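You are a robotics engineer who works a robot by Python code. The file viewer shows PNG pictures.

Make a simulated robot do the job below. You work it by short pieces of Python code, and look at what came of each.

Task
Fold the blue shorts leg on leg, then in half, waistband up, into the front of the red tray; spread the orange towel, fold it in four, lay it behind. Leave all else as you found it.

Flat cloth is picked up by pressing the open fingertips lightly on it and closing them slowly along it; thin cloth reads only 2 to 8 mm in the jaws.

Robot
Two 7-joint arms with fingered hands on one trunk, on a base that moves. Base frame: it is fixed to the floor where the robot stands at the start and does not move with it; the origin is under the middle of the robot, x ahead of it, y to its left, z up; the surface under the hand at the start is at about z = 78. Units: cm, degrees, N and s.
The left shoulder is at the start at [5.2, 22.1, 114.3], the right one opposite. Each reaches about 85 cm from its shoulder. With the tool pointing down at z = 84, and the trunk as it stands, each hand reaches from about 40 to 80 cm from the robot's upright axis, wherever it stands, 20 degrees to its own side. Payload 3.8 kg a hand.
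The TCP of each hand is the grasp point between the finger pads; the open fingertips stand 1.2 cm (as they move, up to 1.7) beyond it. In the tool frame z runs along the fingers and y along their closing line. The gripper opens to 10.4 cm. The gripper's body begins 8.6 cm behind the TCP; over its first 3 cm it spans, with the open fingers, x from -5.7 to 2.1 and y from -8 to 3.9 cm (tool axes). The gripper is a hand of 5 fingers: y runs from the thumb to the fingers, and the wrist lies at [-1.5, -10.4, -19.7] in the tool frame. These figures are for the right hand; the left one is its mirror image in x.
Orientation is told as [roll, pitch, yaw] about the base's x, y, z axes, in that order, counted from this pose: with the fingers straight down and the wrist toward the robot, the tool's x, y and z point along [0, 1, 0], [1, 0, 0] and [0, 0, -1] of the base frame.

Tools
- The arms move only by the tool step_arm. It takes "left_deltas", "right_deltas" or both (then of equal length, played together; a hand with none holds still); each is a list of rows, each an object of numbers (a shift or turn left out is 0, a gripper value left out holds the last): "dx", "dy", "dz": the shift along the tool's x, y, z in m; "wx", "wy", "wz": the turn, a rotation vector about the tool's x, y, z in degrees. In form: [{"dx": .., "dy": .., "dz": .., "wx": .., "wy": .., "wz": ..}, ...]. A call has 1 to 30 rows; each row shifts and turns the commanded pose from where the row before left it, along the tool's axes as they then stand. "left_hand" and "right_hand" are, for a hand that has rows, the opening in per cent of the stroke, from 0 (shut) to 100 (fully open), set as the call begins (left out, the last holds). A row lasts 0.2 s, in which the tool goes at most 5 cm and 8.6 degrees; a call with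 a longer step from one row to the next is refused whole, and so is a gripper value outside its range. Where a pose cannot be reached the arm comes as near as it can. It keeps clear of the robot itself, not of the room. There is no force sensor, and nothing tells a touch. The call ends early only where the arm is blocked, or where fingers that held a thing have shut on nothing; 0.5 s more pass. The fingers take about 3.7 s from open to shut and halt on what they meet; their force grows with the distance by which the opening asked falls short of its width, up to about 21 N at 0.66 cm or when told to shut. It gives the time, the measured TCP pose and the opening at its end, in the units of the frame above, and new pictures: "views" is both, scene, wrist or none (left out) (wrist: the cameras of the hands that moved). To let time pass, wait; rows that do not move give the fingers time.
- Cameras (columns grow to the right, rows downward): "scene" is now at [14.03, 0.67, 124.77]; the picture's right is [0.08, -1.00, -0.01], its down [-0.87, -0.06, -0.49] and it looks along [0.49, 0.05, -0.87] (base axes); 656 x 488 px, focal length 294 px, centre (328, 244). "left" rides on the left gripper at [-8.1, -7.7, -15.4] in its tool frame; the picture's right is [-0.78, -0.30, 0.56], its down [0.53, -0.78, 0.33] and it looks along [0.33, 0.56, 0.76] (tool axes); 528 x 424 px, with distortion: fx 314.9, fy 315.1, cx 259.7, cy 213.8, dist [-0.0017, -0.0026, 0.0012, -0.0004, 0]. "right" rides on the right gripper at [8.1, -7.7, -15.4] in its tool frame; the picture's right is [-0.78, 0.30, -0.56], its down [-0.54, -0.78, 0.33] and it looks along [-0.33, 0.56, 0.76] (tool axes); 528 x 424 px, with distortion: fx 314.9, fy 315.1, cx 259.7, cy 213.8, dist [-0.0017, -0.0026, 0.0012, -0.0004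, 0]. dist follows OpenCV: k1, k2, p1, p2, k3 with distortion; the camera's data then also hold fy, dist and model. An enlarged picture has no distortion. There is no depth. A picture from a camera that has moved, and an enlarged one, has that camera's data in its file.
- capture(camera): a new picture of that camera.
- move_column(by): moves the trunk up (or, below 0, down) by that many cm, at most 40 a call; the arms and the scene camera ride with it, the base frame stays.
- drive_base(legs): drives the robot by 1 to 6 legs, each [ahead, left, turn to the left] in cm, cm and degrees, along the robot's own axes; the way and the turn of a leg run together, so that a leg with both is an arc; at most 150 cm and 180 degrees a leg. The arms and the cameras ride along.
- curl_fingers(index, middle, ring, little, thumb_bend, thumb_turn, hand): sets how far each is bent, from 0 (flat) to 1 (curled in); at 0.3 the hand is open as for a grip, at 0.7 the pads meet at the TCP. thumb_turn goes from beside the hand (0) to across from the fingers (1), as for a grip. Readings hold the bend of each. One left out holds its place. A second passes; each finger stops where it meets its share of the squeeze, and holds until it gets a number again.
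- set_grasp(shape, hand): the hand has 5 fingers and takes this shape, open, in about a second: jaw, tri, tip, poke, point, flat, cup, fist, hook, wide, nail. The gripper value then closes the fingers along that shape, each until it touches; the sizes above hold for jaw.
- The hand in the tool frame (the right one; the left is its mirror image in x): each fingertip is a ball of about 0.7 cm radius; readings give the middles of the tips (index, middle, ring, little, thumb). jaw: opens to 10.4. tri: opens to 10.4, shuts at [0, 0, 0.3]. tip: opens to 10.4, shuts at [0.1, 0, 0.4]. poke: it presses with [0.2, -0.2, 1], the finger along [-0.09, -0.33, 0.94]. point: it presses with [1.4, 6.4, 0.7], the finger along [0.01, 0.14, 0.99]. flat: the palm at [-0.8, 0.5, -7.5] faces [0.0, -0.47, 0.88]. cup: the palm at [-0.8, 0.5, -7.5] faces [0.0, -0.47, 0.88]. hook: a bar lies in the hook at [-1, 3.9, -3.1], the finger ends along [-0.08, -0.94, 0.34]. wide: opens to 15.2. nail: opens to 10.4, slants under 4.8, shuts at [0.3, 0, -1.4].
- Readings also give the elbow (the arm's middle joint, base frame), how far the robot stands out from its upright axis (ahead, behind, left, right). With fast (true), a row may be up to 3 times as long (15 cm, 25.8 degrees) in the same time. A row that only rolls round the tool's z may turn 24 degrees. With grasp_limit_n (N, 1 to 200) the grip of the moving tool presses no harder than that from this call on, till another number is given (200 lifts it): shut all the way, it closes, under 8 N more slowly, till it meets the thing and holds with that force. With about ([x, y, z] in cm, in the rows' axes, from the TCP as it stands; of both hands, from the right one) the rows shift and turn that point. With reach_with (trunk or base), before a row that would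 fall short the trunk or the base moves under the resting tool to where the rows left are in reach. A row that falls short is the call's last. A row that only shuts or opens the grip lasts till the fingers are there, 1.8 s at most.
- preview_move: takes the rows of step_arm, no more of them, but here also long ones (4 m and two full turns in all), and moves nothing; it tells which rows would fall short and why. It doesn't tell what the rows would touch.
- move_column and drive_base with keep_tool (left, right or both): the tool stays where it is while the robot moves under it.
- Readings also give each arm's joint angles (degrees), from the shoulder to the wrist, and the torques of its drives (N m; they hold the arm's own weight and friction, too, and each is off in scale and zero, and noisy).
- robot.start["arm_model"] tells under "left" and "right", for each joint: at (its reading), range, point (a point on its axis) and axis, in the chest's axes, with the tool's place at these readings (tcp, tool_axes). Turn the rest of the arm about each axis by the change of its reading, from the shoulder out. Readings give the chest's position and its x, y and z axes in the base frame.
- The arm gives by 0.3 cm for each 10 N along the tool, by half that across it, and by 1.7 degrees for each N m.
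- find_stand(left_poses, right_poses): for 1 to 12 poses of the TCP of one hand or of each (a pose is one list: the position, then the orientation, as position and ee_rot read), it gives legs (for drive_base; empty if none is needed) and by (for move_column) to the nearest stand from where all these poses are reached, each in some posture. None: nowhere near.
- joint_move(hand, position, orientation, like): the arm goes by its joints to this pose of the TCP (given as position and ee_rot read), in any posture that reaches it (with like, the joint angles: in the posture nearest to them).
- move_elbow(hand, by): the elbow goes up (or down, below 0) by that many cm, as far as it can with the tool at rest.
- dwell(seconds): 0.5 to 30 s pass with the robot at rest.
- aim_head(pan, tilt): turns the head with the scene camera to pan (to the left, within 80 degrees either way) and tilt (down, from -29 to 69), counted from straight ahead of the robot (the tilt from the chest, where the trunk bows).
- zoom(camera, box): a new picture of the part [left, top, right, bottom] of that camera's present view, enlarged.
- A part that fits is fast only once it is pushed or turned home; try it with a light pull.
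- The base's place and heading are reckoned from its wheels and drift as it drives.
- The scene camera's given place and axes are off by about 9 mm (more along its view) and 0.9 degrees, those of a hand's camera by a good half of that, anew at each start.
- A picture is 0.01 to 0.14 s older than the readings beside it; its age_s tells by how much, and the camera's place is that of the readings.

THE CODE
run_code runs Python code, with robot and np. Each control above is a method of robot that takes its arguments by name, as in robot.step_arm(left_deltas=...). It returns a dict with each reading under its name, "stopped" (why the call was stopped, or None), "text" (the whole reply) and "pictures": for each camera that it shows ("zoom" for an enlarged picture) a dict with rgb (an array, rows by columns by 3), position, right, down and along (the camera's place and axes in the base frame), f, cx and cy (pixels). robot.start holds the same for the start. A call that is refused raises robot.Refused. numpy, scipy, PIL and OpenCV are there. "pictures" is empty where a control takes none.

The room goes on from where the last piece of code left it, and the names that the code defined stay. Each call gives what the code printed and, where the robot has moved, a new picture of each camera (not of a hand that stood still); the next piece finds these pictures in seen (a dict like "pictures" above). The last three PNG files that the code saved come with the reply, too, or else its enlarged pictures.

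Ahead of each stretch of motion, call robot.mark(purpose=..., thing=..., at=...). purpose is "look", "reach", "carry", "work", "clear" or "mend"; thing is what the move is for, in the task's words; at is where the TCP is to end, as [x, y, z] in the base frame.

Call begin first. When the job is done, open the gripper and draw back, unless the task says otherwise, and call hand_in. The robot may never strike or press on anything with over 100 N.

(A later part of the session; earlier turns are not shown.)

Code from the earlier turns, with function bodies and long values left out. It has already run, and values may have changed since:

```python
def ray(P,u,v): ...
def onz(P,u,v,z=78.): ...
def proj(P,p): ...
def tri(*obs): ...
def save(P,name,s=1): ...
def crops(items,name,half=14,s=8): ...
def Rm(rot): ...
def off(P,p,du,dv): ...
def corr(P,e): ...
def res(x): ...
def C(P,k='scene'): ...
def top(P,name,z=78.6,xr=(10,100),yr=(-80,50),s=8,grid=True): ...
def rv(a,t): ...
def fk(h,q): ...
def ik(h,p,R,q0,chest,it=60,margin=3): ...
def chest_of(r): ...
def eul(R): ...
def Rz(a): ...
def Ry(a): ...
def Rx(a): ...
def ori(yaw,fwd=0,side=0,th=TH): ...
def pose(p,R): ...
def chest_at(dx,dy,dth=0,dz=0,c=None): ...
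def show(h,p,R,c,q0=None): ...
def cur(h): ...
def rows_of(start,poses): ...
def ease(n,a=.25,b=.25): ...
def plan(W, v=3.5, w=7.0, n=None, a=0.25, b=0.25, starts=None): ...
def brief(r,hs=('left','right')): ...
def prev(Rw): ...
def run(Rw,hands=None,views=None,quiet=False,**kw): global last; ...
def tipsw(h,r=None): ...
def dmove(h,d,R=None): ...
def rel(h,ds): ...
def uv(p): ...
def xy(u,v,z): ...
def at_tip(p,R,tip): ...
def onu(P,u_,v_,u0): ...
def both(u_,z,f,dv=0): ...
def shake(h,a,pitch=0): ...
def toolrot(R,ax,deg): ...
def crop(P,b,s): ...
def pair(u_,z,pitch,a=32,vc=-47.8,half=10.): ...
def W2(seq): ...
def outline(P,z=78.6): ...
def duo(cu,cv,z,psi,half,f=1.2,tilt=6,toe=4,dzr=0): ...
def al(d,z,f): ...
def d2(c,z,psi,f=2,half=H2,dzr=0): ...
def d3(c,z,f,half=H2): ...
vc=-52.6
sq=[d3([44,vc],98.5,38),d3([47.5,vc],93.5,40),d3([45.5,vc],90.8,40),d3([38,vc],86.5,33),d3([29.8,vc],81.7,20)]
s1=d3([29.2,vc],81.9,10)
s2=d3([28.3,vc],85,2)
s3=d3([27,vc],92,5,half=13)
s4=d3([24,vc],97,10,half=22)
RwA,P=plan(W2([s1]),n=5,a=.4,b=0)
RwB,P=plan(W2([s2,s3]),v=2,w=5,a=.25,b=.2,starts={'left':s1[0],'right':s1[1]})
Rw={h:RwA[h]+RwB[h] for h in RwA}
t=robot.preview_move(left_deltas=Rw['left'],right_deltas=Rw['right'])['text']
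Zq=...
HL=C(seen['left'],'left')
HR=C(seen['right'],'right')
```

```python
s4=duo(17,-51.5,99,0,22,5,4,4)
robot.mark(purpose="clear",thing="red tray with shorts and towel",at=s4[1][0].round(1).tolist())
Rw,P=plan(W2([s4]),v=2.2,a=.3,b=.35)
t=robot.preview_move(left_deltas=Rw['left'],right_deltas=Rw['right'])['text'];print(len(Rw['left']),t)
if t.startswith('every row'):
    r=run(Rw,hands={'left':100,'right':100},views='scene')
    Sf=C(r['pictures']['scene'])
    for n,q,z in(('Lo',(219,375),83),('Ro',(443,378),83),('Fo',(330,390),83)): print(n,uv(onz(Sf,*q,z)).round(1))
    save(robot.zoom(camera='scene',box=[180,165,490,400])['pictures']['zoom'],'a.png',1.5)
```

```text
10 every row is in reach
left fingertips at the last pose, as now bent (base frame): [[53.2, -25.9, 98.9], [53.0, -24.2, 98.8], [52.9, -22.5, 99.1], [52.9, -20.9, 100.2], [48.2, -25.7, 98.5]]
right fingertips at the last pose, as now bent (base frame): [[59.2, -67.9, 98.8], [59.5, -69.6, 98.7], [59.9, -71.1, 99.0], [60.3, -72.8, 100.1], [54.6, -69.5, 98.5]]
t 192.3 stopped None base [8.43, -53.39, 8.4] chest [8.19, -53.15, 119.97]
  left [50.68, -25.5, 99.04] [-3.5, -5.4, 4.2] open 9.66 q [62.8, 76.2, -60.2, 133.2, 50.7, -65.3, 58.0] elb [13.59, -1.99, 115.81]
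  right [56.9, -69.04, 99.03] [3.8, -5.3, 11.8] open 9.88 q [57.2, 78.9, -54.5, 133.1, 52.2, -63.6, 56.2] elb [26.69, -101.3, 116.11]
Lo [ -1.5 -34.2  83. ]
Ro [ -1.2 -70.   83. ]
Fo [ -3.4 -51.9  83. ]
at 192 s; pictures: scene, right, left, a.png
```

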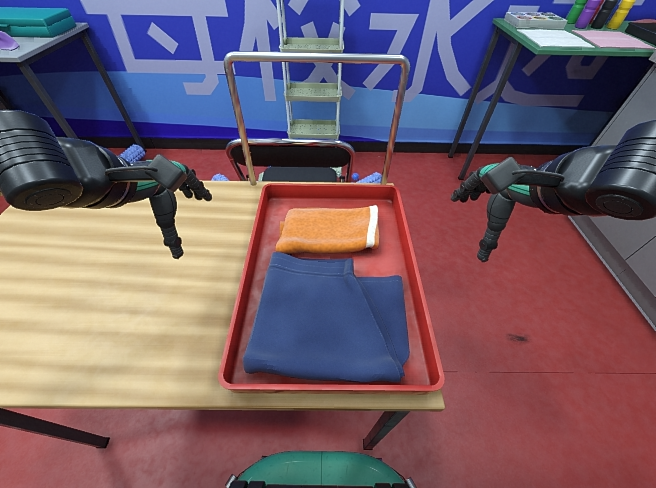

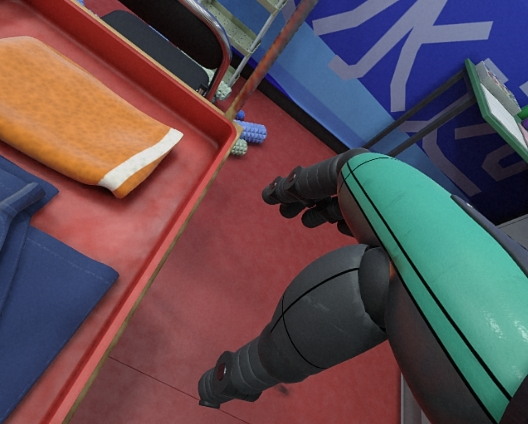

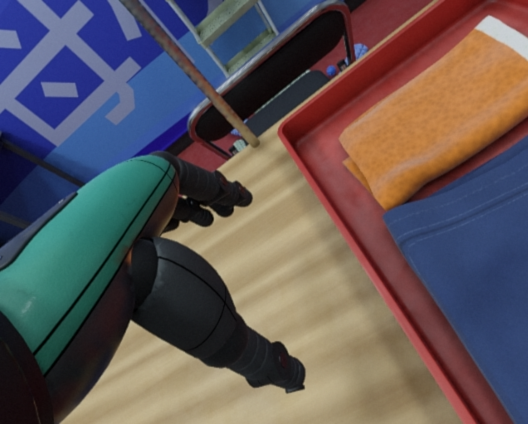

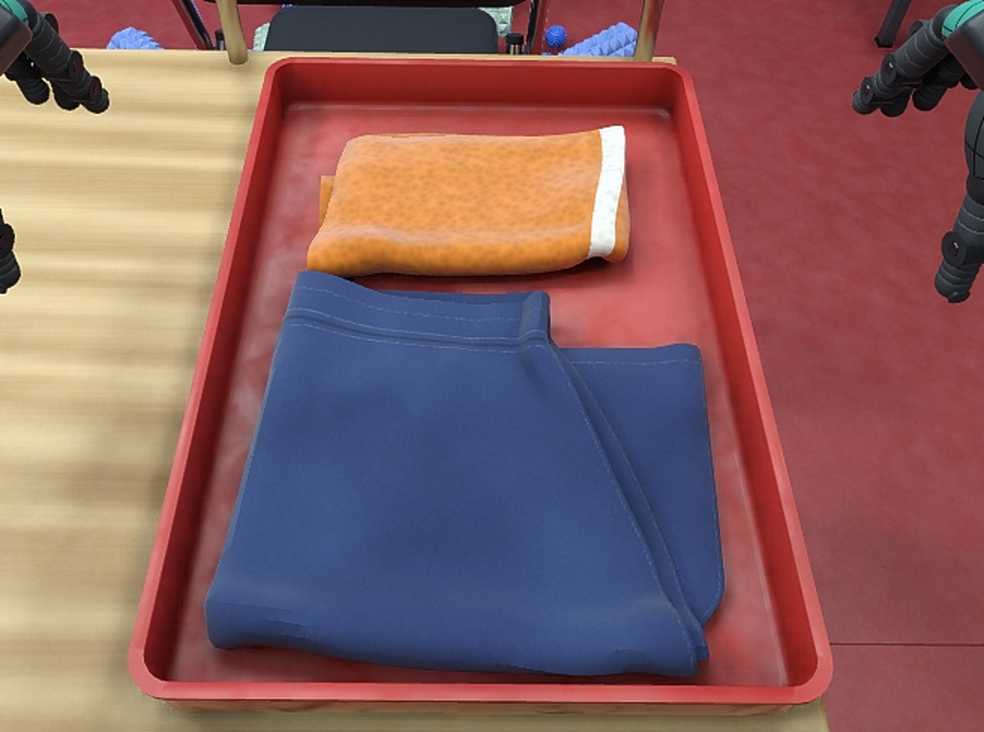

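Request:
hand_in()

```text
Handed in.
```

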